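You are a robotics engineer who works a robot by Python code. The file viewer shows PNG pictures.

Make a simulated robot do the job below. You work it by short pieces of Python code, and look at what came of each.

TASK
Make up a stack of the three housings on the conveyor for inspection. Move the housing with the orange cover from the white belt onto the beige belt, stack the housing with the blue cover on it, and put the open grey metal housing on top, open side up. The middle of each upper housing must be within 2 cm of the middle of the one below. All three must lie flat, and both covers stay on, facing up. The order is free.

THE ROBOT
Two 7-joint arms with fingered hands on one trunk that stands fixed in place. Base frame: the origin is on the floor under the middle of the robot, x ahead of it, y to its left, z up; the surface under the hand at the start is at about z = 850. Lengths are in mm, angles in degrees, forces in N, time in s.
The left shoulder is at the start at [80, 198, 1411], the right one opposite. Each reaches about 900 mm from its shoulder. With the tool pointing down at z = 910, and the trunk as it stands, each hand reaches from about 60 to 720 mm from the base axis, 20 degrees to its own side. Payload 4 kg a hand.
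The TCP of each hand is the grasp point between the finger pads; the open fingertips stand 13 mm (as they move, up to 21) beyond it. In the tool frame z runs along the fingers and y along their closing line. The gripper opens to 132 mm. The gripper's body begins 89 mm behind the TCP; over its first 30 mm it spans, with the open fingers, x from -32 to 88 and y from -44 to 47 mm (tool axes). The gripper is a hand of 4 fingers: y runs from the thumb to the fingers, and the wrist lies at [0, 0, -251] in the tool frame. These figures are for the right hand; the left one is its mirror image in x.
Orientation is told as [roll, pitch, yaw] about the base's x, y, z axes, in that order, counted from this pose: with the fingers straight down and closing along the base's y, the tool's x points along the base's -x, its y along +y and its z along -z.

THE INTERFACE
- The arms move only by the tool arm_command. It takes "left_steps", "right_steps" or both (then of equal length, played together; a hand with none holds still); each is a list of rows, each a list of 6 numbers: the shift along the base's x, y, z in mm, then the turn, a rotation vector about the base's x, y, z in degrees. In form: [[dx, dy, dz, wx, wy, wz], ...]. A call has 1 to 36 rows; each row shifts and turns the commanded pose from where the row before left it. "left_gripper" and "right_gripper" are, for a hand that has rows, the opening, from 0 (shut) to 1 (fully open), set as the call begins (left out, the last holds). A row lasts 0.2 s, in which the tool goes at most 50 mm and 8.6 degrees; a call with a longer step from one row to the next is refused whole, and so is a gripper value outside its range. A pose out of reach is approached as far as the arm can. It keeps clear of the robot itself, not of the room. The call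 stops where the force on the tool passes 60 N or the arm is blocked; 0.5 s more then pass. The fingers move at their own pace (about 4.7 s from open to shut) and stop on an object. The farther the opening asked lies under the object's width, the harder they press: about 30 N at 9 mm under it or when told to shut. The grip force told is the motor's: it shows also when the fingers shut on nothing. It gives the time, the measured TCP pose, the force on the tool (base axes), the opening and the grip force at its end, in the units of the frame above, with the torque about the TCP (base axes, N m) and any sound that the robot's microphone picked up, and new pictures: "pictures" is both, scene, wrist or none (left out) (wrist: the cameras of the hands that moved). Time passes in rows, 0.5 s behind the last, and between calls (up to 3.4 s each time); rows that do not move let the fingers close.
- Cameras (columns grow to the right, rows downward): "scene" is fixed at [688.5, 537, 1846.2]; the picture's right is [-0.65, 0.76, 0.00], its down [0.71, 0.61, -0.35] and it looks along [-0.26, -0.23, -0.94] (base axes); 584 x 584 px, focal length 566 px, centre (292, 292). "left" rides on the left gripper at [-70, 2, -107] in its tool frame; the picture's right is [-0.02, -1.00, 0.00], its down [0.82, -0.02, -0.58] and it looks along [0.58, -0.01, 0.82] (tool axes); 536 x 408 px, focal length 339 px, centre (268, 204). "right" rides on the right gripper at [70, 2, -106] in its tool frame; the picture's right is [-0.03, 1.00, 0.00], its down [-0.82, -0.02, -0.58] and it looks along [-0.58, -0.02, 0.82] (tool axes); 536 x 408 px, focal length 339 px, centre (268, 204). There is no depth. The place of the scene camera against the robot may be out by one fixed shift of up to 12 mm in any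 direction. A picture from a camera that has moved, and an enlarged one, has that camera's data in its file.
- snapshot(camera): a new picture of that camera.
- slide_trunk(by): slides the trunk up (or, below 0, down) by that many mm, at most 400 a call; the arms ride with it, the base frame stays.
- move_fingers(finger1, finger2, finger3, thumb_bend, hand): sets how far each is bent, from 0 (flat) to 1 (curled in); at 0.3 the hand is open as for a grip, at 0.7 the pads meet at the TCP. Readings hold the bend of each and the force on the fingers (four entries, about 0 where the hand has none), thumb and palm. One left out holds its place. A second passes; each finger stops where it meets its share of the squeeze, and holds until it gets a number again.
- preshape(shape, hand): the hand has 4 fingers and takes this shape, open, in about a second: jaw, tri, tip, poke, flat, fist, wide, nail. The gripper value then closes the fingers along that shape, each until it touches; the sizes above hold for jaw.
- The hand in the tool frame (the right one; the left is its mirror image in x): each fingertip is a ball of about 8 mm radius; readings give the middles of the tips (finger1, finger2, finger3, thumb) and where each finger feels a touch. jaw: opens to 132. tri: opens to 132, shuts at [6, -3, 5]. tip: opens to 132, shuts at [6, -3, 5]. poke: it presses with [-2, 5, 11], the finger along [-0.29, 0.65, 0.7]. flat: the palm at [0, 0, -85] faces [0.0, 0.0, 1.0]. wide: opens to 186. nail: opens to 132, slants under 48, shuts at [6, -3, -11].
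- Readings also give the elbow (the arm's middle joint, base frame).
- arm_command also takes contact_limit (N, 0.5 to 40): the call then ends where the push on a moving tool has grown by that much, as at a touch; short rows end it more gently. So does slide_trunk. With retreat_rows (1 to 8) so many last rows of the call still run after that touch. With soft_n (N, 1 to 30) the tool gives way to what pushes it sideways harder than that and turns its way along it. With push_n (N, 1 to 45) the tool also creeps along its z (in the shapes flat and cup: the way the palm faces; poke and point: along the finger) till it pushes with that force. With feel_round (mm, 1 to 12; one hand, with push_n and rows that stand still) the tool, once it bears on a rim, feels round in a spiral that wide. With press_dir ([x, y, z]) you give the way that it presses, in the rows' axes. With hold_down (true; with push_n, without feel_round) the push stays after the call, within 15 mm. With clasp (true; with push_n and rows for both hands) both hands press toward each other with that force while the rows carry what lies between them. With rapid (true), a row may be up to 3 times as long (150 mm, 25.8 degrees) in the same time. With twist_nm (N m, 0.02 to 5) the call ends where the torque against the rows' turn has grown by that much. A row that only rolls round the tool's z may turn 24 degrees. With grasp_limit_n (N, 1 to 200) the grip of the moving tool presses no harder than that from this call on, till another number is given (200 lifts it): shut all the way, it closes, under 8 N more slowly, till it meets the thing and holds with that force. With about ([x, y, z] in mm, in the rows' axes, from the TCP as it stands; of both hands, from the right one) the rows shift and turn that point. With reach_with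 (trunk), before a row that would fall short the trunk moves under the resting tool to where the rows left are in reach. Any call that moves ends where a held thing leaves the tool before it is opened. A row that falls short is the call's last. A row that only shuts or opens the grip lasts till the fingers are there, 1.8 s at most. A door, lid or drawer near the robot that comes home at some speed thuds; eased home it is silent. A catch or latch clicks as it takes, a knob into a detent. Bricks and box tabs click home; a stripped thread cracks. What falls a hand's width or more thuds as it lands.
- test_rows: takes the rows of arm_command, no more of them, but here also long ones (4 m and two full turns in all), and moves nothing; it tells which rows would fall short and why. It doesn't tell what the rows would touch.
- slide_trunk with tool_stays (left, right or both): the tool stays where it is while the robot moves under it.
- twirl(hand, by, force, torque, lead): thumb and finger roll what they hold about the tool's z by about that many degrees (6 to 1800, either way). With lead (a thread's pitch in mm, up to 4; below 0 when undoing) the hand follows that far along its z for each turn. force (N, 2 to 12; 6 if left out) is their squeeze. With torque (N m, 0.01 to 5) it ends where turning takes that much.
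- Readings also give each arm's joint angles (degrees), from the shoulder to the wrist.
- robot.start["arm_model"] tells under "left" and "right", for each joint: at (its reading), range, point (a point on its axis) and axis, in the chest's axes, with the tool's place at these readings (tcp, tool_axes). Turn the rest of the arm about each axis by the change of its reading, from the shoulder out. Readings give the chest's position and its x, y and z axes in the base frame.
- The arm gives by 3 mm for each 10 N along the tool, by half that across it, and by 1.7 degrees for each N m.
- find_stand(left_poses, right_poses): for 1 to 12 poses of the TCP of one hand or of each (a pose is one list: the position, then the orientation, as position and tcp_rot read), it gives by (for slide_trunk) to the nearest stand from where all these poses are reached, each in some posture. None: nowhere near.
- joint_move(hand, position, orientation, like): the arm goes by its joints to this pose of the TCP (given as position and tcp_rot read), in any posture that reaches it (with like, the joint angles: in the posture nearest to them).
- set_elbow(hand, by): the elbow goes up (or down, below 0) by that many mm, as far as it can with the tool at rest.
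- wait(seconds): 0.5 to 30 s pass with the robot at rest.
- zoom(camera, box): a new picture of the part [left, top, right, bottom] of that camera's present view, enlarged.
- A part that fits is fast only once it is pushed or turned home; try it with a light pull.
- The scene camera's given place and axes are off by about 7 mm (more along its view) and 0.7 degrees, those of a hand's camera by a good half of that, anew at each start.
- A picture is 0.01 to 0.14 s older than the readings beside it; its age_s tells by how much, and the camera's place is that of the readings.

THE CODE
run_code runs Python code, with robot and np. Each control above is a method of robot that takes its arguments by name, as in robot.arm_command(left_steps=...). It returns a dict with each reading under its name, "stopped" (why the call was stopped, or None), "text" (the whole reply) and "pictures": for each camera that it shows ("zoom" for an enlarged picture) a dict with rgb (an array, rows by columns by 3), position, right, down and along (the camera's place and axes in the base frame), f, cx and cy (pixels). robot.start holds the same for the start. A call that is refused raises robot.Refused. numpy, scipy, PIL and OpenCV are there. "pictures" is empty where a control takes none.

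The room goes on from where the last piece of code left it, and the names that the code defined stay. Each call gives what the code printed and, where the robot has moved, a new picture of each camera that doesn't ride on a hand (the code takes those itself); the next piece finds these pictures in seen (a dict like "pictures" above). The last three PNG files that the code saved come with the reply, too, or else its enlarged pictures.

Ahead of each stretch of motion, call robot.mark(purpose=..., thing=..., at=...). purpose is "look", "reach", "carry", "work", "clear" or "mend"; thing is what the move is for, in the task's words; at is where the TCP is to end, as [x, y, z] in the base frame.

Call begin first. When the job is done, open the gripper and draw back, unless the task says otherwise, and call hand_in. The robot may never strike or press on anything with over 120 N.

Request:
begin()

```text
The code runs in /workdir/runs/start0.
clock: 0.0
left_position: [321.7, 421.2, 1007.5]
left_tcp_rot: [0.0, 0.1, -0.1]
left_ft_force: [-0.7, -0.9, 0.1]
left_torque: [0.02, -0.01, -0.01]
left_grip_width: 132.1
left_gripper_force: 0.1
left_shape: jaw
left_bend: [0.3, 0.3, 0.3, 0.3]
left_finger forces: [0.1, 0.0, 0.0, 0.0, 0.1, 0.1]
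left_fingertips: [[-17.3, 74.2, 5.4], [18.2, 73.7, 5.1], [18.4, -74.0, 4.8], [-18.2, -73.4, 5.1]]
left_joint angles: [43.0, -32.3, 68.2, 80.8, 110.6, 158.7, 157.6]
left_elbow: [107.3, 222.5, 1155.1]
right_position: [620.6, 22.2, 1102.1]
right_tcp_rot: [0.0, 0.1, 0.0]
right_ft_force: [1.1, -0.2, -0.5]
right_torque: [-0.02, -0.03, -0.01]
right_grip_width: 131.8
right_gripper_force: 0.1
right_shape: jaw
right_bend: [0.3, 0.3, 0.3, 0.3]
right_finger forces: [0.1, 0.0, 0.0, 0.0, 0.0, 0.0]
right_fingertips: [[18.3, 73.7, 4.6], [-17.9, 74.1, 4.7], [-17.3, -74.1, 5.6], [18.3, -73.7, 5.0]]
right_joint angles: [-22.1, 62.2, -16.2, 72.3, 105.3, 164.5, 37.4]
right_elbow: [354.0, -85.1, 1239.8]
trunk travel left (down, up): [-821.0, 19.0]
chest position: [3.8, 2.9, 1410.9]
chest axes: [[1.0, -0.0002, -0.0024], [0.0002, 1.0, -0.0011], [0.0024, 0.0011, 1.0]]
at 0 s; pictures: scene
```

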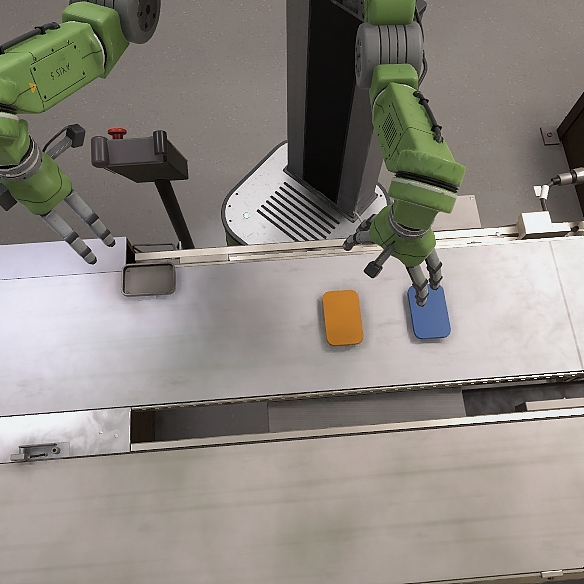

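```python
import numpy as np, json
from PIL import Image
print(robot.start.keys())
print(robot.start['pictures']['scene'].keys())
sc=robot.start['pictures']['scene']
print({k:v for k,v in sc.items() if k!='rgb'})
print(json.dumps(robot.start['arm_model'],default=lambda o:np.array(o).tolist()))
L=robot.snapshot(camera='left'); R=robot.snapshot(camera='right')
for n,r in (('left',L),('right',R)):
    p=r['pictures'][n]; print({k:v for k,v in p.items() if k!='rgb'})
    Image.fromarray(p['rgb']).resize((1072,816),Image.LANCZOS).save(n+'0.png')
Image.fromarray(sc['rgb']).resize((1168,1168),Image.LANCZOS).save('scene0.png')
```

```text
dict_keys(['stopped', 'text', 'clock', 'left_position', 'left_tcp_rot', 'left_ft_force', 'left_torque', 'left_grip_width', 'left_gripper_force', 'left_shape', 'left_bend', 'left_finger forces', 'left_fingertips', 'left_joint angles', 'left_elbow', 'right_position', 'right_tcp_rot', 'right_ft_force', 'right_torque', 'right_grip_width', 'right_gripper_force', 'right_shape', 'right_bend', 'right_finger forces', 'right_fingertips', 'right_joint angles', 'right_elbow', 'trunk travel left (down, up)', 'chest position', 'chest axes', 'pictures', 'arm_model'])
dict_keys(['position', 'right', 'down', 'along', 'f', 'cx', 'cy', 'age_s', 'rgb'])
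{'position': array([ 688.5,  537. , 1846.2]), 'right': array([-0.6502,  0.7598,  0.    ]), 'down': array([ 0.7126,  0.6098, -0.3468]), 'along': array([-0.2635, -0.2255, -0.9379]), 'f': 565.5, 'cx': 292.0, 'cy': 292.0, 'age_s': 0.108}
{"left": {"at": [42.96, -32.32, 68.2, 80.84, 110.64, 158.72, 157.64], "range": [[-107.0, 107.0], [-66.0, 124.0], [-26.0, 95.0], [2.0, 147.0], [-164.0, 164.0], [-164.0, 164.0], [-172.0, 172.0]], "point": [[76.4, 195.8, 100.6], [76.7, 195.9, 0.5], [11.3, 134.9, -141.6], [105.0, 222.0, -256.2], [180.6, 292.5, -244.2], [316.0, 418.6, -150.5], [316.3, 418.7, -220.5]], "axis": [[-0.0024, -0.0011, 1.0], [0.6815, -0.7319, 0.0008], [0.6815, -0.7319, 0.0008], [0.6815, -0.7319, 0.0008], [-0.6526, -0.6082, -0.4519], [-0.8028, -0.33, 0.4967], [-0.0038, -0.0014, 1.0]], "slides": [false, false, false, false, false, false, false], "tcp": [317.0, 419.0, -401.8], "tool_axes": [[-1.0, 0.0003, -0.0038], [0.0003, 1.0, 0.0014], [0.0038, 0.0014, -1.0]]}, "right": {"at": [-22.09, 62.15, -16.21, 72.32, 105.25, 164.45, 37.36], "range": [[-107.0, 107.0], [-66.0, 124.0], [-26.0, 95.0], [2.0, 147.0], [-164.0, 164.0], [-164.0, 164.0], [-172.0, 172.0]], "point": [[76.4, -199.3, 100.1], [76.7, -199.2, 0.1], [214.5, -143.2, -78.0], [349.7, -88.3, -168.5], [445.2, -49.6, -153.7], [614.3, 19.1, -55.0], [614.5, 19.2, -125.0]], "axis": [[0.0024, 0.0011, -1.0], [0.3761, -0.9266, -0.0002], [0.3761, -0.9266, -0.0002], [0.3761, -0.9266, -0.0002], [0.815, 0.3307, 0.4757], [0.6902, 0.5261, -0.4968], [0.0037, 0.0015, -1.0]], "slides": [false, false, false, false, false, false, false], "tcp": [615.2, 19.4, -306.4], "tool_axes": [[-1.0, 0.0002, -0.0037], [0.0002, 1.0, 0.0015], [0.0037, 0.0015, -1.0]]}}
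{'position': array([ 392.5,  422.7, 1113. ]), 'right': array([ 2.510e-02, -9.997e-01, -9.000e-04]), 'down': array([-0.8152, -0.021 ,  0.5788]), 'along': array([-0.5786, -0.0138, -0.8155]), 'f': 338.7, 'cx': 268.0, 'cy': 204.0, 'age_s': 0.139}
{'position': array([ 551. ,   24.6, 1207.9]), 'right': array([ 2.540e-02,  9.997e-01, -6.000e-04]), 'down': array([ 0.8162, -0.0204,  0.5774]), 'along': array([ 0.5772, -0.0152, -0.8165]), 'f': 338.7, 'cx': 268.0, 'cy': 204.0, 'age_s': 0.122}
at 0 s; pictures: left0.png, right0.png, scene0.png
```

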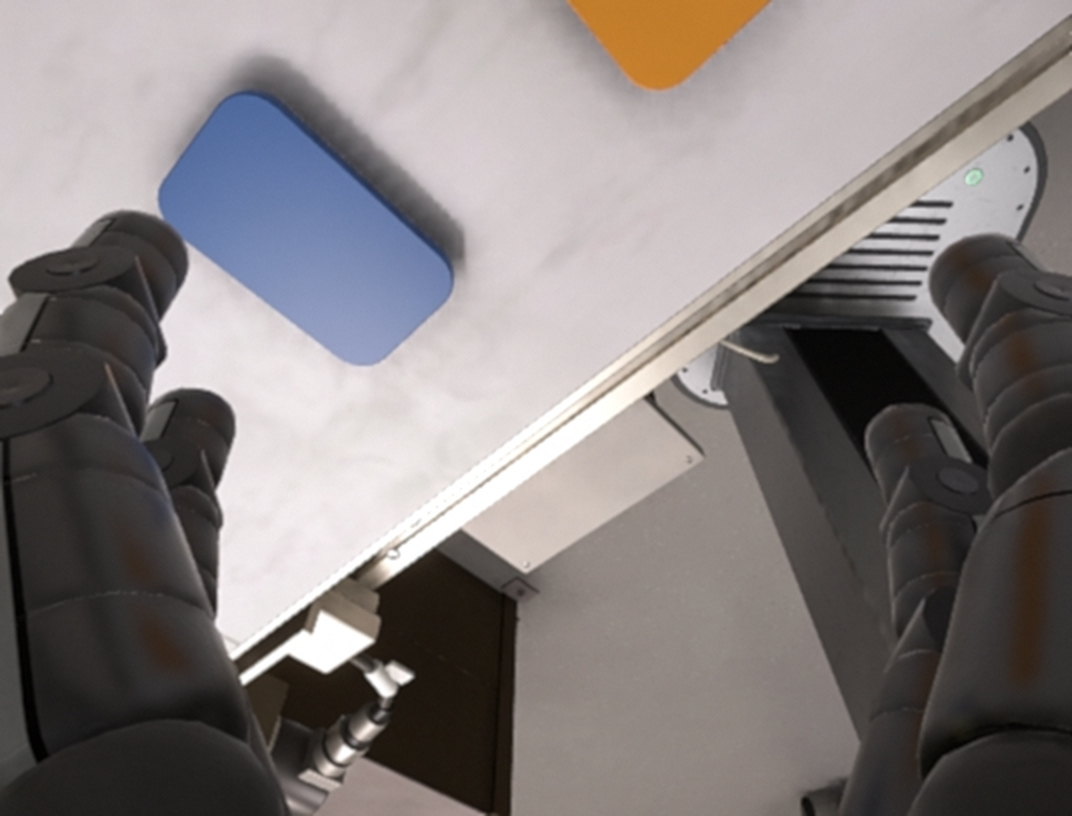

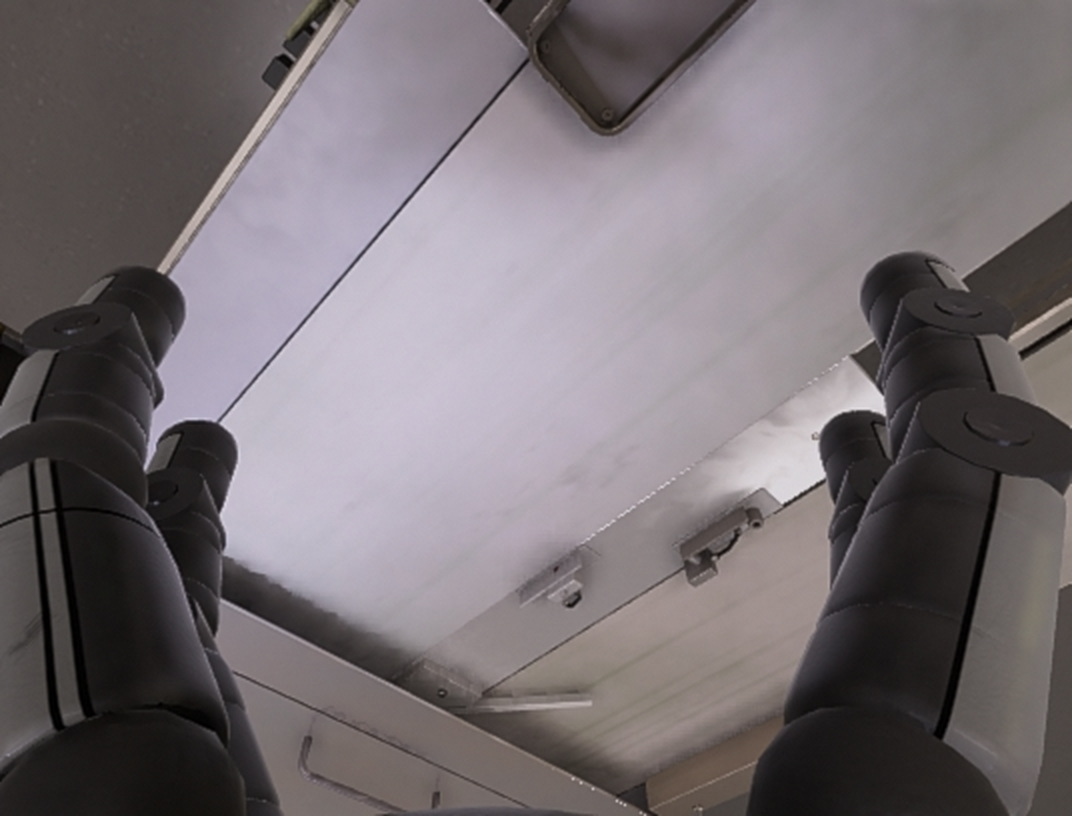

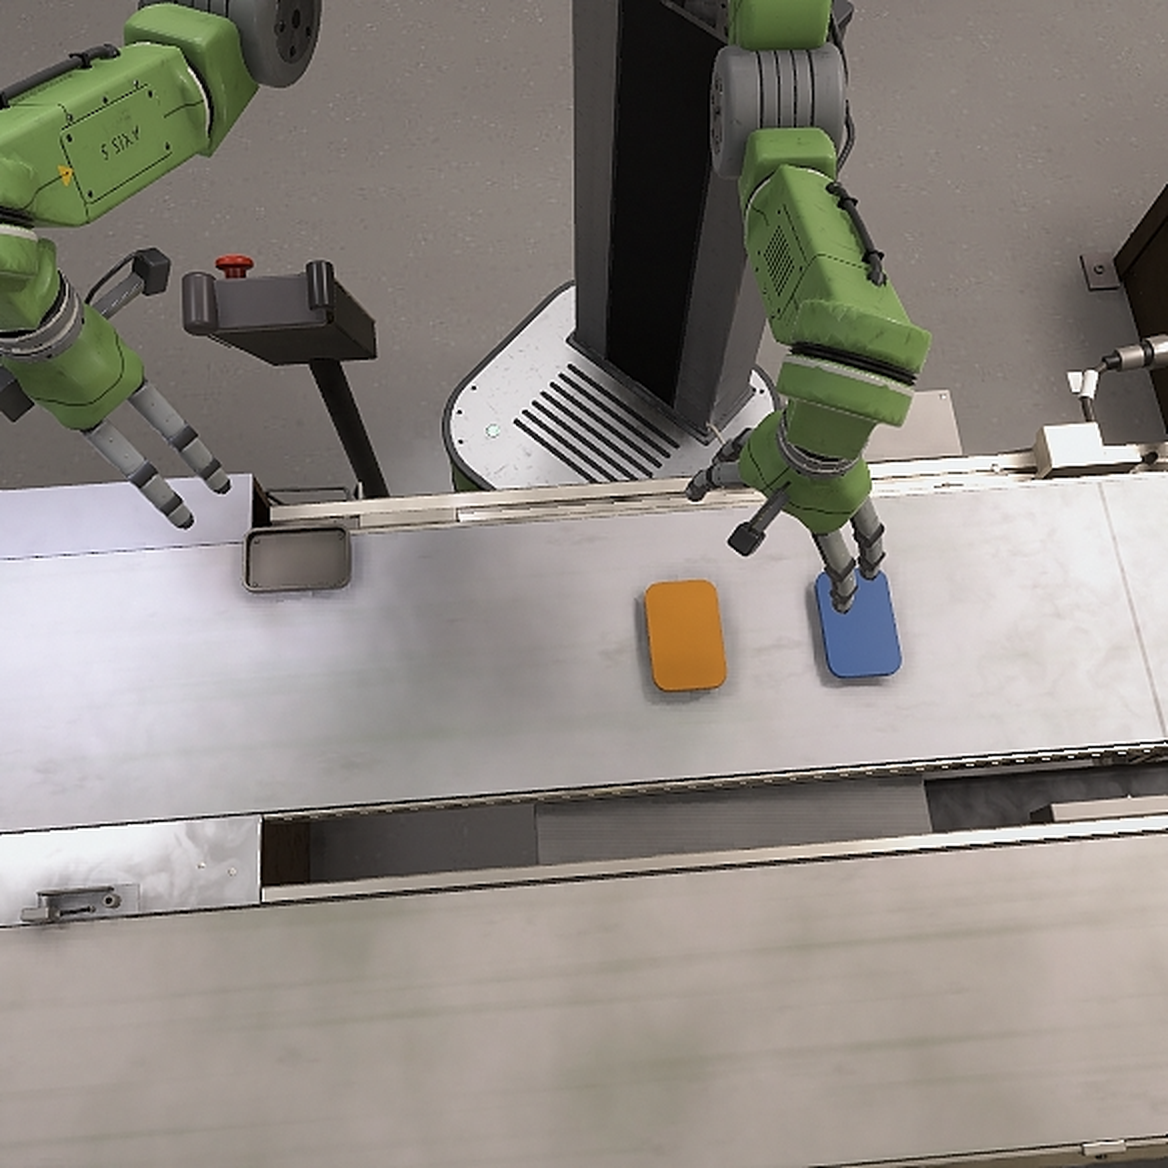

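```python
Z={}
for n,b in (('grey',[100,230,200,330]),('orange',[292,268,392,368]),('blue',[380,262,480,362])):
    r=robot.zoom(camera='scene',box=b); p=r['pictures']['zoom']; Z[n]=p
    print(n,p['rgb'].shape,{k:v for k,v in p.items() if k!='rgb'})
    Image.fromarray(p['rgb']).save('z_'+n+'.png')
```

```text
grey (584, 584, 3) {'position': array([ 688.5,  537. , 1846.2]), 'right': array([-0.6502,  0.7598,  0.    ]), 'down': array([ 0.7126,  0.6098, -0.3468]), 'along': array([-0.2635, -0.2255, -0.9379]), 'f': 3302.6, 'cx': 1121.3, 'cy': 362.1, 'age_s': 0.108}
orange (584, 584, 3) {'position': array([ 688.5,  537. , 1846.2]), 'right': array([-0.6502,  0.7598,  0.    ]), 'down': array([ 0.7126,  0.6098, -0.3468]), 'along': array([-0.2635, -0.2255, -0.9379]), 'f': 3302.6, 'cx': 0.0, 'cy': 140.2, 'age_s': 0.108}
blue (584, 584, 3) {'position': array([ 688.5,  537. , 1846.2]), 'right': array([-0.6502,  0.7598,  0.    ]), 'down': array([ 0.7126,  0.6098, -0.3468]), 'along': array([-0.2635, -0.2255, -0.9379]), 'f': 3302.6, 'cx': -513.9, 'cy': 175.2, 'age_s': 0.108}
at 0 s; pictures: z_grey.png, z_orange.png, z_blue.png
```

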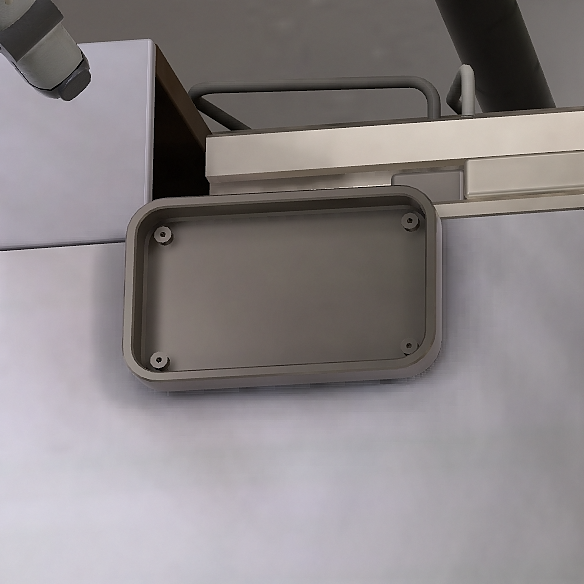

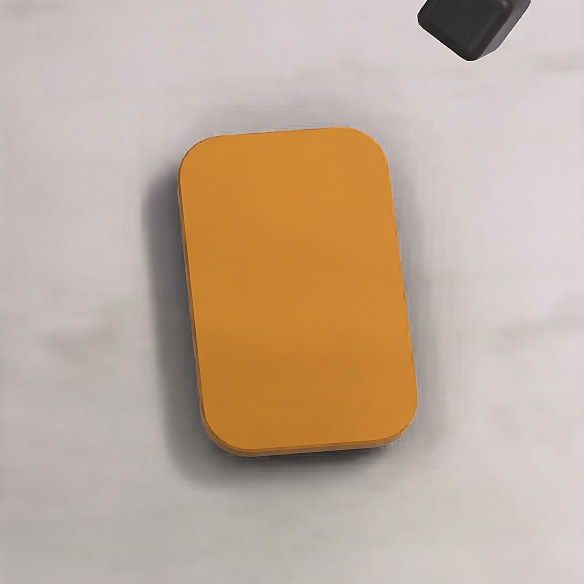

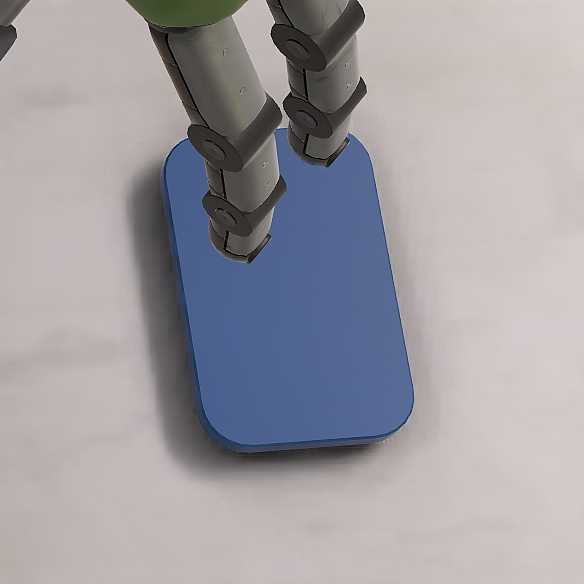

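```python
def ray(p,u,v):
    d=p['along']+p['right']*(u-p['cx'])/p['f']+p['down']*(v-p['cy'])/p['f']
    return np.array(p['position'],float),d/np.linalg.norm(d)
def onz(p,u,v,z):
    o,d=ray(p,u,v); return o+d*(z-o[2])/d[2]
def proj(p,X):
    X=np.atleast_2d(X)-p['position']; w=X@p['along']
    return np.stack([p['cx']+p['f']*(X@p['right'])/w,p['cy']+p['f']*(X@p['down'])/w],1)
def tri(*obs):
    A=np.zeros((3,3));b=np.zeros(3)
    for p,u,v in obs:
        o,d=ray(p,u,v);M=np.eye(3)-np.outer(d,d);A+=M;b+=M@o
    X=np.linalg.solve(A,b)
    return X,[np.linalg.norm(np.cross(X-ray(*o)[0],ray(*o)[1])) for o in obs]
np.set_printoptions(precision=1,suppress=True)
L0=L['pictures']['left'];R0=R['pictures']['right']
for n,c,b in (('Lblue','left',[60,20,260,200]),('Lor','left',[260,0,420,122]),('Rgrey','right',[230,0,390,122])):
    r=robot.zoom(camera=c,box=b); p=r['pictures']['zoom']; Z[n]=p
    print(n,p['rgb'].shape,{k:v for k,v in p.items() if k in('f','cx','cy')})
    Image.fromarray(p['rgb']).resize((p['rgb'].shape[1]*2,p['rgb'].shape[0]*2),Image.LANCZOS).save('z_'+n+'.png')
```

```text
Lblue (408, 536, 3) {'f': 767.7, 'cx': 512.8, 'cy': 417.1}
Lor (408, 536, 3) {'f': 1132.7, 'cx': 27.2, 'cy': 682.2}
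Rgrey (408, 536, 3) {'f': 1132.7, 'cx': 127.5, 'cy': 682.2}
at 0 s; pictures: z_Lblue.png, z_Lor.png, z_Rgrey.png
```

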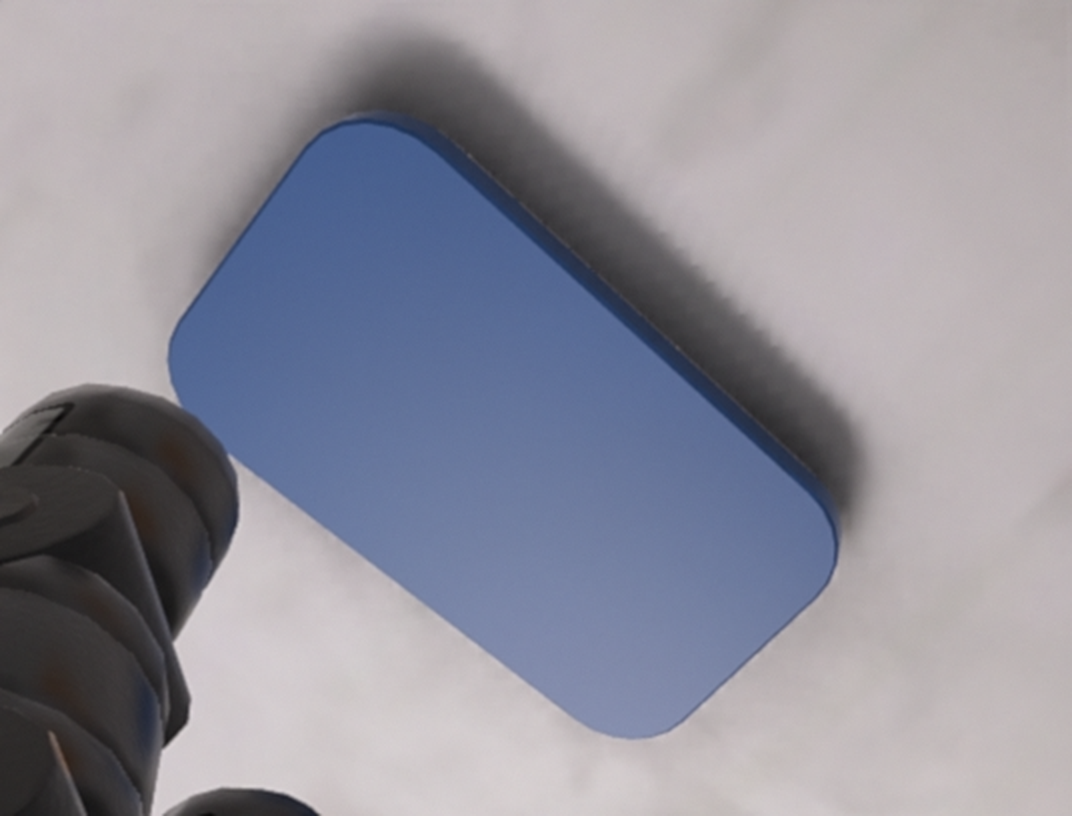

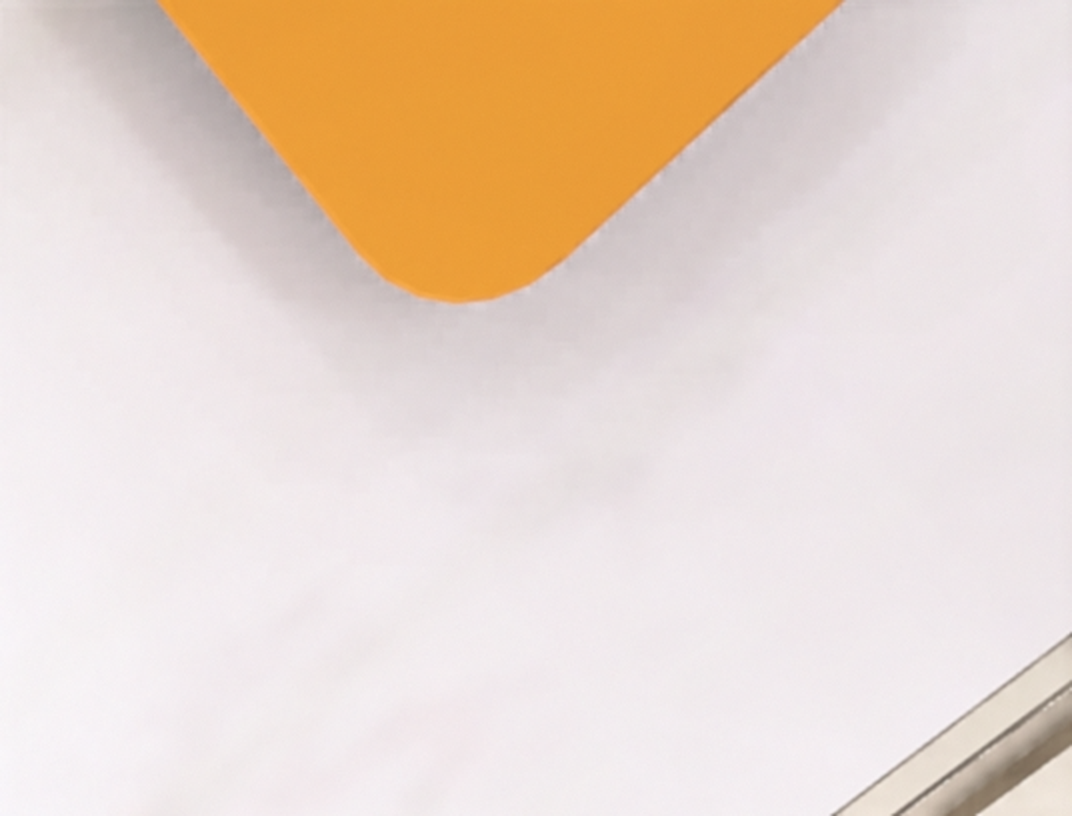

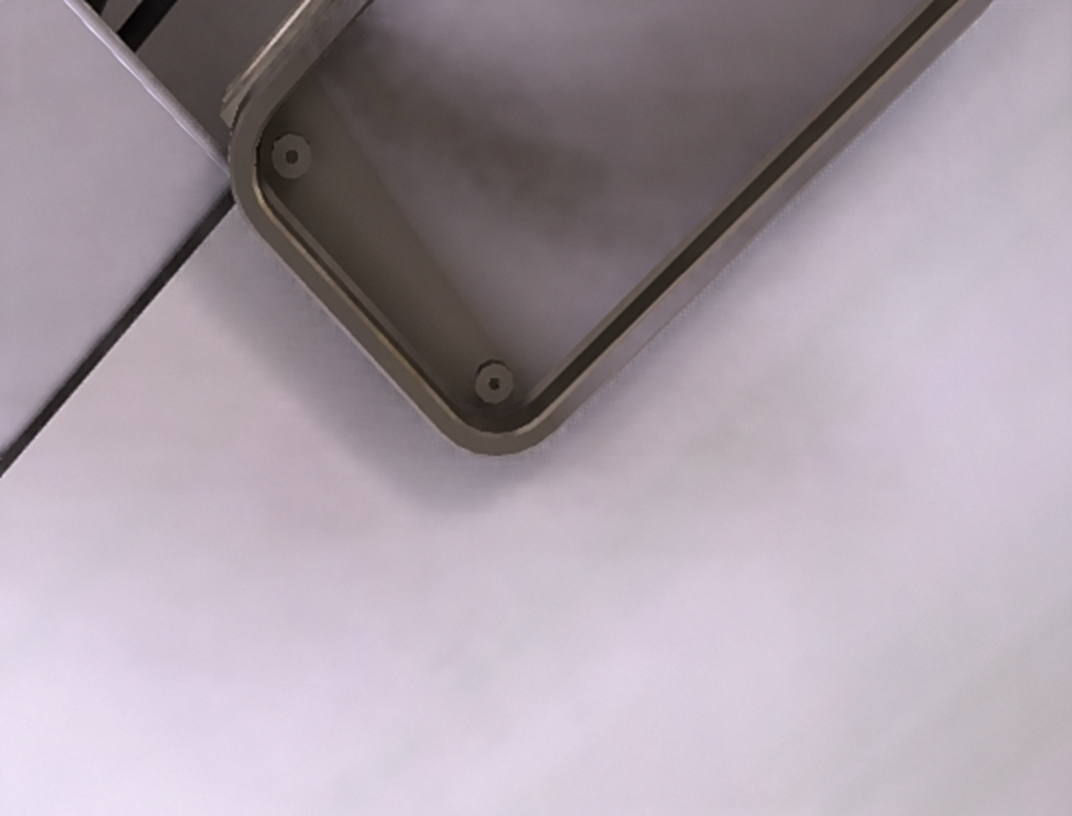

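```python
print(tri((Z['Rgrey'],146,78),(Z['grey'],163,235)))
print(tri((Z['Rgrey'],247,191.5),(Z['grey'],159,360)))
def inter(a,b,c,d):
    l1=np.cross([*a,1],[*b,1]);l2=np.cross([*c,1],[*d,1]);x=np.cross(l1,l2);return x[:2]/x[2]
# blue top edges, left cam (2x px)
eN=((180,322),(305,149)); eR=((440,157),(810,487)); eF=((822,594),(690,716)); eL=((240,461),(580,716))
bl=[inter(*eN,*eR)/2,inter(*eR,*eF)/2,inter(*eF,*eL)/2,inter(*eL,*eN)/2]
sN=((260,445),(375,436)); sR=((165,185),(204,402)); sF=((200,133),(340,124)); sL=((372,165),(413,388))
bs=[inter(*sN,*sR),inter(*sR,*sF),inter(*sF,*sL),inter(*sL,*sN)]
for a,b in zip(bl,bs): print(tri((Z['Lblue'],*a),(Z['blue'],*b)))
for z in (865,875,885):
    print(z)
    for nm,p,c in (('L',Z['Lblue'],bl),('S',Z['blue'],bs)):
        P=np.array([onz(p,*a,z) for a in c]); print(nm,P.mean(0),np.linalg.norm(P-np.roll(P,1,0),axis=1),np.degrees(np.arctan2(*(P[0]-P[1])[[1,0]])),np.degrees(np.arctan2(*(P[3]-P[2])[[1,0]])))
oN=((255,449),(380,440)); oR=((180,185),(205,410)); oF=((225,135),(335,127)); oL=((388,170),(417,395))
os_=[inter(*oN,*oR),inter(*oR,*oF),inter(*oF,*oL),inter(*oL,*oN)]
P=np.array([onz(Z['orange'],*a,875) for a in os_]);print('orange',P,P.mean(0),np.linalg.norm(P-np.roll(P,1,0),axis=1),np.degrees(np.arctan2(*(P[0]-P[1])[[1,0]])))
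gN=((170,380),(395,369)); gR=((127,235),(123,345)); gF=((170,197),(395,185)); gL=((437,220),(437,330))
gs=[inter(*gN,*gR),inter(*gR,*gF),inter(*gF,*gL),inter(*gL,*gN)]
P=np.array([onz(Z['grey'],*a,870) for a in gs]);print('grey',P,P.mean(0),np.linalg.norm(P-np.roll(P,1,0),axis=1),np.degrees(np.arctan2(*(P[3]-P[0])[[1,0]])))
for nm,pts in (('white near',[(180,265),(500,240)]),('white far',[(0,416),(300,394),(583,372)]),('beige near',[(0,463),(130,452),(300,439),(583,416)]),('beige far',[(430,583),(583,570)])):
    print(nm,[onz(sc,*q,850) for q in pts])
```

```text
(array([587.1,  31.9, 859.4]), [np.float64(8.68588968044793), np.float64(8.685889680447975)])
(array([617.5,  60.9, 857.6]), [np.float64(8.632248308204153), np.float64(8.632248308203966)])
(array([342.1, 525.9, 861.6]), [np.float64(7.721412556390262), np.float64(7.721412556390267)])
(array([246.8, 450.9, 811.1]), [np.float64(5.600946160416856), np.float64(5.6009461604168775)])
(array([202.6, 502.4, 826.5]), [np.float64(3.8342961944078513), np.float64(3.8342961944078113)])
(array([292.8, 574.5, 854.9]), [np.float64(6.6486504323239135), np.float64(6.648650432323911)])
865
L [290.7 506.5 865. ] [ 65.3 103.3  65.3 103. ] 45.86939948002328 45.847989546899704
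S [276.7 515.  865. ] [ 64.9 103.5  66.8 102.7] 46.121965102526964 45.084784301144694
875
L [294.8 503.2 875. ] [62.7 99.1 62.7 98.9] 45.869399480023276 45.847989546899726
S [280.9 515.3 875. ] [ 64.2 102.4  66.1 101.6] 46.12196510252695 45.084784301144715
885
L [298.9 499.8 885. ] [60.  95.  60.1 94.7] 45.86939948002327 45.84798954689974
S [285.1 515.5 885. ] [ 63.6 101.4  65.4 100.6] 46.12196510252696 45.08478430114471
orange [[450.9 417.3 875. ]
 [379.6 344.8 875. ]
 [333.4 391.1 875. ]
 [405.2 463.3 875. ]] [392.3 404.1 875. ] [ 64.8 101.7  65.4 101.9] 45.4613806941381
grey [[623.8  67.9 870. ]
 [579.1  23.9 870. ]
 [510.6  95.1 870. ]
 [555.6 139.6 870. ]] [567.3  81.6 870. ] [98.9 62.7 98.9 63.3] 133.54848489518787
white near [array([506.,  99., 850.]), array([ 63.8, 534.7, 850. ])]
white far [array([913. ,  61.4, 850. ]), array([544.9, 432.7, 850. ]), array([186.6, 791.1, 850. ])]
beige near [array([963.4, 122.9, 850. ]), array([808.1, 276.8, 850. ]), array([603.7, 482.5, 850. ]), array([254.4, 831. , 850. ])]
beige far [array([639. , 781.3, 850. ]), array([465.8, 955.2, 850. ])]
at 0 s; pictures: none, as the robot has not moved
```

```python
from scipy.spatial.transform import Rotation as Rot
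from PIL import ImageDraw
R0m=np.diag([-1.,1,-1])
def Rtool(rpy): return Rot.from_euler('xyz',rpy,degrees=True).as_matrix()@R0m
def tips(r,h): return np.array(r[h+'_position'])+np.array(r[h+'_fingertips'])@Rtool(r[h+'_tcp_rot']).T
def draw(p,pts,name,s=2,rad=None):
    im=Image.fromarray(p['rgb']).resize((p['rgb'].shape[1]*s,p['rgb'].shape[0]*s),Image.LANCZOS);d=ImageDraw.Draw(im)
    for X in pts:
        u,v=proj(p,X)[0]*s
        rr=2 if rad is None else rad*s*p['f']/((X-p['position'])@p['along'])
        d.ellipse([u-rr,v-rr,u+rr,v+rr],outline=(255,0,0))
    im.save(name)
T=np.vstack([tips(robot.start,'left'),tips(robot.start,'right')]);print(T,proj(sc,T))
for n,b in (('ltips',[330,200,450,320]),('rtips',[40,190,140,290])):
    r=robot.zoom(camera='scene',box=b); Z[n]=r['pictures']['zoom']; draw(Z[n],T,'z_'+n+'.png',rad=8)
draw(L0,T[:4],'l.png',rad=8)
```

```text
[[ 339.1  495.4 1002.1]
 [ 303.6  494.9 1002.4]
 [ 303.2  347.2 1002.7]
 [ 339.8  347.8 1002.4]
 [ 602.3   95.9 1097.5]
 [ 638.5   96.3 1097.4]
 [ 637.9  -51.9 1096.5]
 [ 602.3  -51.5 1097.1]] [[415.8 303.6]
 [428.8 287.4]
 [356.3 232.9]
 [342.7 248.5]
 [100.5 243.4]
 [ 82.2 261. ]
 [ 16.  202. ]
 [ 34.2 186.2]]
at 0 s; pictures: z_ltips.png, z_rtips.png, l.png
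```

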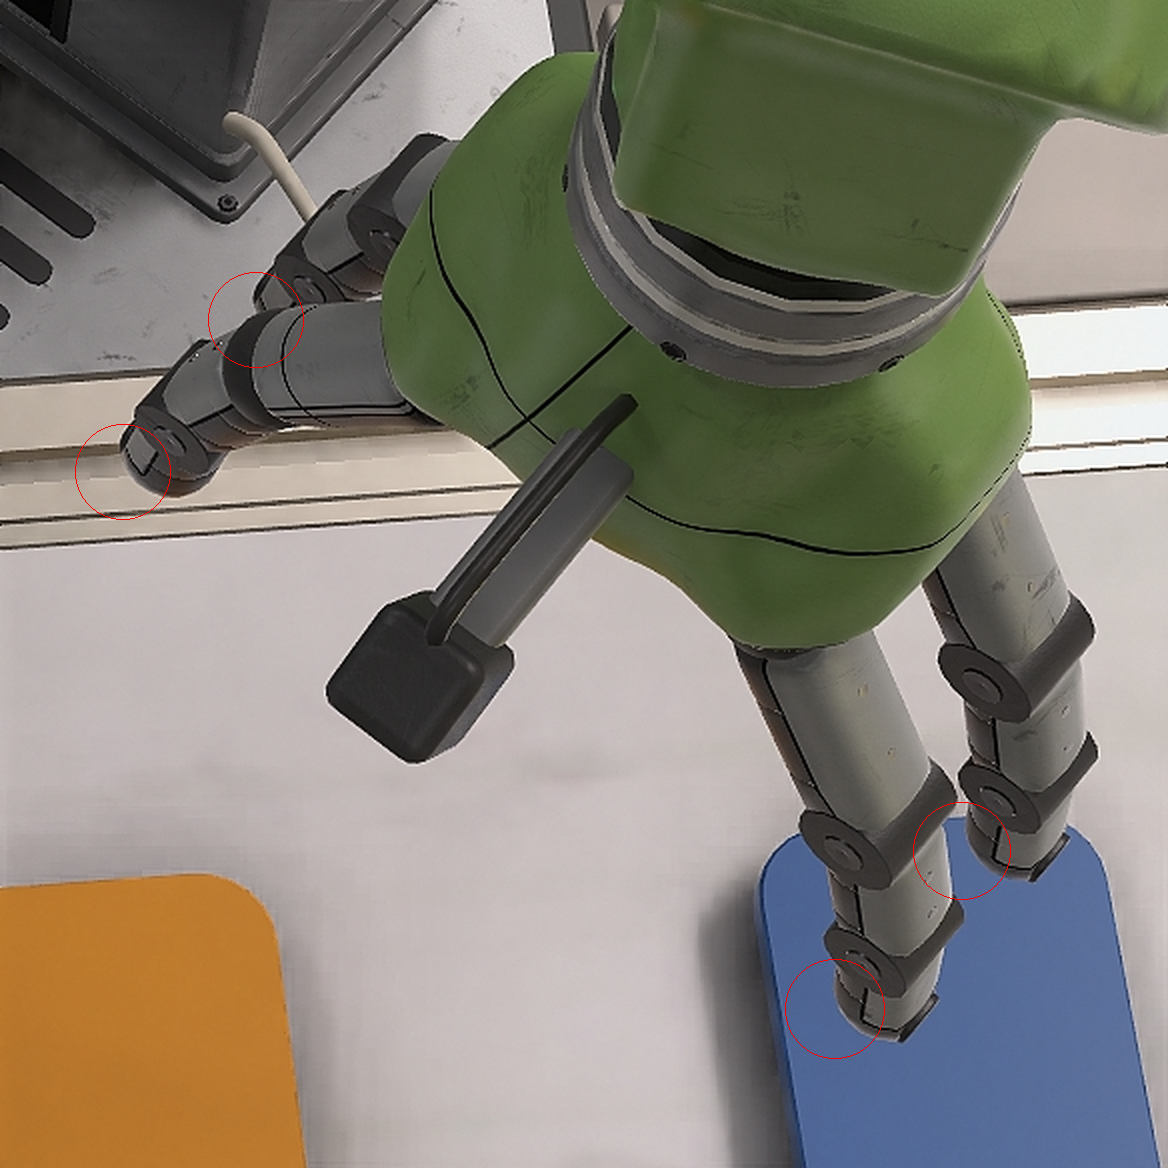

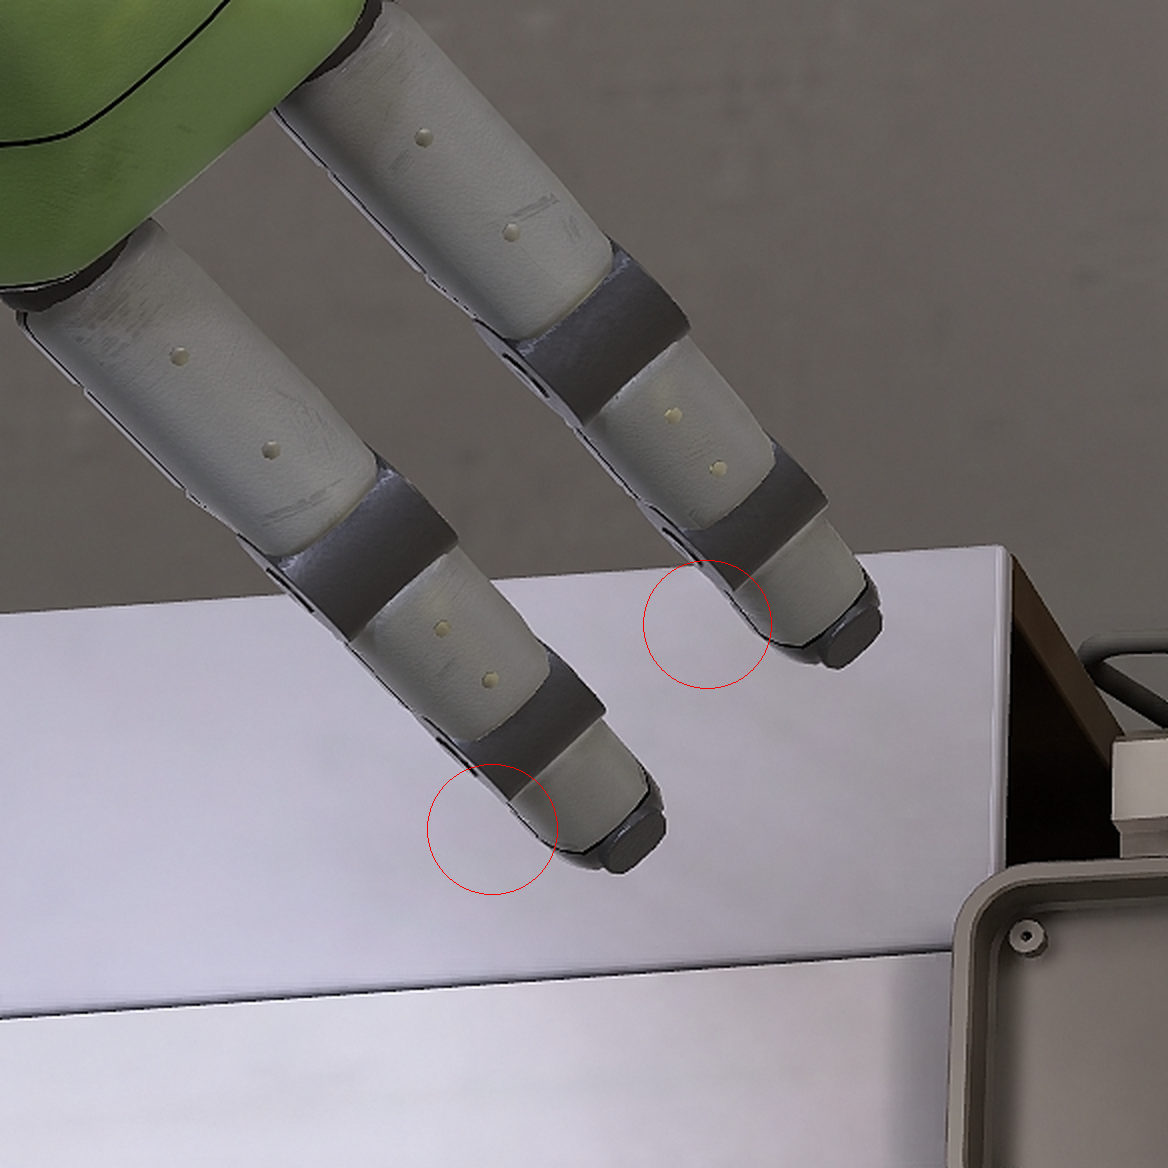

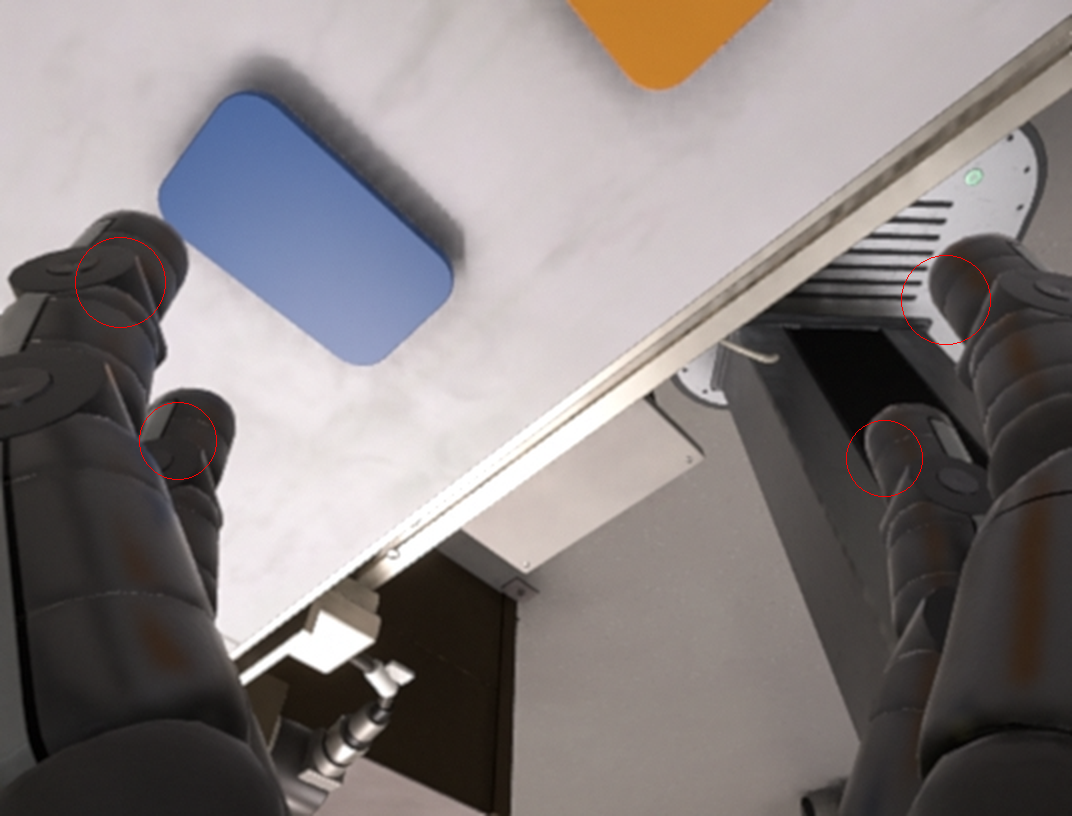

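```python
from scipy.optimize import least_squares
def corr(p,c):
    # c: shift(3) and rotvec(3, deg) in the camera's own axes
    A=np.stack([p['right'],p['down'],p['along']],1)
    U,_,Vt=np.linalg.svd(A);A=U@Vt
    B=A@Rot.from_rotvec(np.radians(c[3:6])).as_matrix()
    q=dict(p);q['position']=np.array(p['position'])+A@c[:3];q['right'],q['down'],q['along']=B.T
    return q
known=[] # (cam,pic,X,uv,sigma px)
for X,uv in zip(T[:4],[(885,990),(1015,828),(303,295),(170,447)]): known.append(('S',Z['ltips'],X,np.array(uv)/2,4))
for X,uv in zip(T[4:6],[(815,598),(597,802)]): known.append(('S',Z['rtips'],X,np.array(uv)/2,5))
for X,uv in zip(T[:4],[(137,260),(194,431),(907,446),(980,284)]): known.append(('L',L0,X,np.array(uv)/2,3))
for X,uv in zip(T[4:],[(911,301),(861,452),(196,462),(135,316)]): known.append(('R',R0,X,np.array(uv)/2,3))
ties=[]
for a,b in zip(bl,bs): ties.append([('L',Z['Lblue'],a,1.5),('S',Z['blue'],b,1.5)])
ties.append([('L',Z['Lor'],inter((160,0),(365,258),(565,256),(843,0))/2,2),('S',Z['orange'],os_[2],1.5)])
ties.append([('R',Z['Rgrey'],(146,78),1.5),('S',Z['grey'],(163,235),1.5)])
ties.append([('R',Z['Rgrey'],(247,191.5),1.5),('S',Z['grey'],(159,360),1.5)])
ties.append([('R',Z['Rgrey'],inter((245,216),(450,435),(550,434),(990,0))/2,3),('S',Z['grey'],gs[0],2)])
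ties.append([('R',R0,(850/2,355/2),1.5),('S',sc,(130.3,407.5),1)])
ties.append([('R',R0,(756/2,523/2),1),('S',sc,(55.5,450.5),1)])
def solve(known,ties):
    x0=np.concatenate([np.zeros(18)]+[tri(*[(p,*uv) for c,p,uv,s in t])[0] for t in ties])
    def cams(x): return {'S':x[:6],'L':x[6:12],'R':x[12:18]}
    def res(x):
        C=cams(x);r=[x[:6]/[8,8,10,.5,.5,.5],x[6:12]/[3,3,4,.3,.3,.3],x[12:18]/[3,3,4,.3,.3,.3]]
        for c,p,X,uv,s in known: r.append((proj(corr(p,C[c]),X)[0]-uv)/s)
        for i,t in enumerate(ties):
            for c,p,uv,s in t: r.append((proj(corr(p,C[c]),x[18+3*i:21+3*i])[0]-uv)/s)
        return np.concatenate(r)
    s=least_squares(res,x0);cov=np.linalg.inv(s.jac.T@s.jac)
    return cams(s.x),s.x[18:].reshape(-1,3),np.sqrt(np.diag(cov))[18:].reshape(-1,3),s
C,P,sd,s=solve(known,ties);print(C,s.cost);print(np.hstack([P,sd]));print(s.fun)
scc=corr(sc,C['S'])
for nm,pts in (('white near',[(180,265),(500,240)]),('white far',[(0,416),(300,394),(583,372)]),('beige near',[(0,463),(130,452),(300,439),(583,416)]),('beige far',[(430,583),(583,570)])):
    print(nm,[(onz(scc,*q,850),round(onz(scc,*q,850)[:2].sum()/2**.5)) for q in pts])
for d in (810,825,840,860):
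  for tilt in (0,8,15):
    pos=np.array([80,198])+(d-196.6)*np.array([1,1])/2**.5
    r=robot.find_stand(left_poses=[[*pos,z,0,-tilt,45] for z in (862,940)]);print(d,tilt,pos,r['text'])
r=robot.zoom(camera='scene',box=[330,360,450,480]); Z['edge']=r['pictures']['zoom'];draw(Z['edge'],[],'a.png')
r=robot.zoom(camera='scene',box=[80,110,220,250]); Z['pend']=r['pictures']['zoom'];draw(Z['pend'],[],'b.png')
Image.fromarray(Z['grey']['rgb'][140:430,90:480]).resize((1170,870),Image.LANCZOS).save('c.png')
```

```text
{'S': array([-10.5,   2.4,  -6.8,  -0.1,   0. ,   0.1]), 'L': array([-3.9,  2.5,  2.2, -0.2, -0.1, -0.1]), 'R': array([ 2.1, -3.4, -8. , -0.2, -0. , -0.1])} 11.089833541501918
[[345.  525.7 863.2   1.    0.9   2.2]
 [272.8 450.8 863.5   2.6   0.7   5.5]
 [223.7 498.7 859.4   2.2   0.9   3.6]
 [298.6 571.9 863.6   1.2   1.    2.3]
 [338.4 385.4 862.6   1.7   1.1   5.6]
 [589.6  30.2 859.5   1.    1.2   3.5]
 [620.4  59.5 857.1   1.1   1.1   3.1]
 [633.6  59.5 864.3   1.1   1.2   3.2]
 [767.2 216.9 848.2   1.9   1.7   3.8]
 [898.9 176.7 861.7   2.3   1.7   3.4]]
[-1.3  0.3 -0.7 -0.2  0.1  0.1 -1.3  0.8  0.5 -0.6 -0.3 -0.4  0.7 -1.1
 -2.  -0.7 -0.1 -0.3  0.1 -1.  -0.5 -0.4  0.6  0.5  0.9  0.4 -1.2  0.2
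 -0.5  0.2 -0.1  0.6 -0.2 -0.7  0.4 -0.1 -0.4 -0.3  0.6 -0.2  0.9 -0.4
 -0.5 -0.8 -0.2 -0.1 -0.2  0.3 -0.4  0.2  0.   0.2 -0.1  0.1 -0.  -0.1
  0.  -0.1  0.  -0.1  0.1 -0.1  0.1  0.   0.1  0.1 -0.   0.   0.1 -0.
 -0.   0.   0.1 -0.  -0.4  0.7  0.5 -0.2 -0.   0.   0.  -0.   0.2 -0.2
 -0.3 -0. ]
white near [(array([516.1,  93.6, 850. ]), 431), (array([ 72.3, 531.9, 850. ]), 427)]
white far [(array([925.,  55., 850.]), 693), (array([555.6, 428.8, 850. ]), 696), (array([195.8, 789.6, 850. ]), 697)]
beige near [(array([975.8, 116.8, 850. ]), 773), (array([819.9, 271.7, 850. ]), 772), (array([614.8, 478.8, 850. ]), 773), (array([264. , 829.6, 850. ]), 773)]
beige far [(array([650.6, 779.2, 850. ]), 1011), (array([476.6, 954.4, 850. ]), 1012)]
810 0 [513.7 631.7] by: None
810 8 [513.7 631.7] by: -200.0
810 15 [513.7 631.7] by: -200.0
825 0 [524.3 642.3] by: None
825 8 [524.3 642.3] by: -200.0
825 15 [524.3 642.3] by: -200.0
840 0 [535. 653.] by: None
840 8 [535. 653.] by: -300.0
840 15 [535. 653.] by: -200.0
860 0 [549.1 667.1] by: None
860 8 [549.1 667.1] by: None
860 15 [549.1 667.1] by: -200.0
at 0 s; pictures: scene, a.png, b.png, c.png
```

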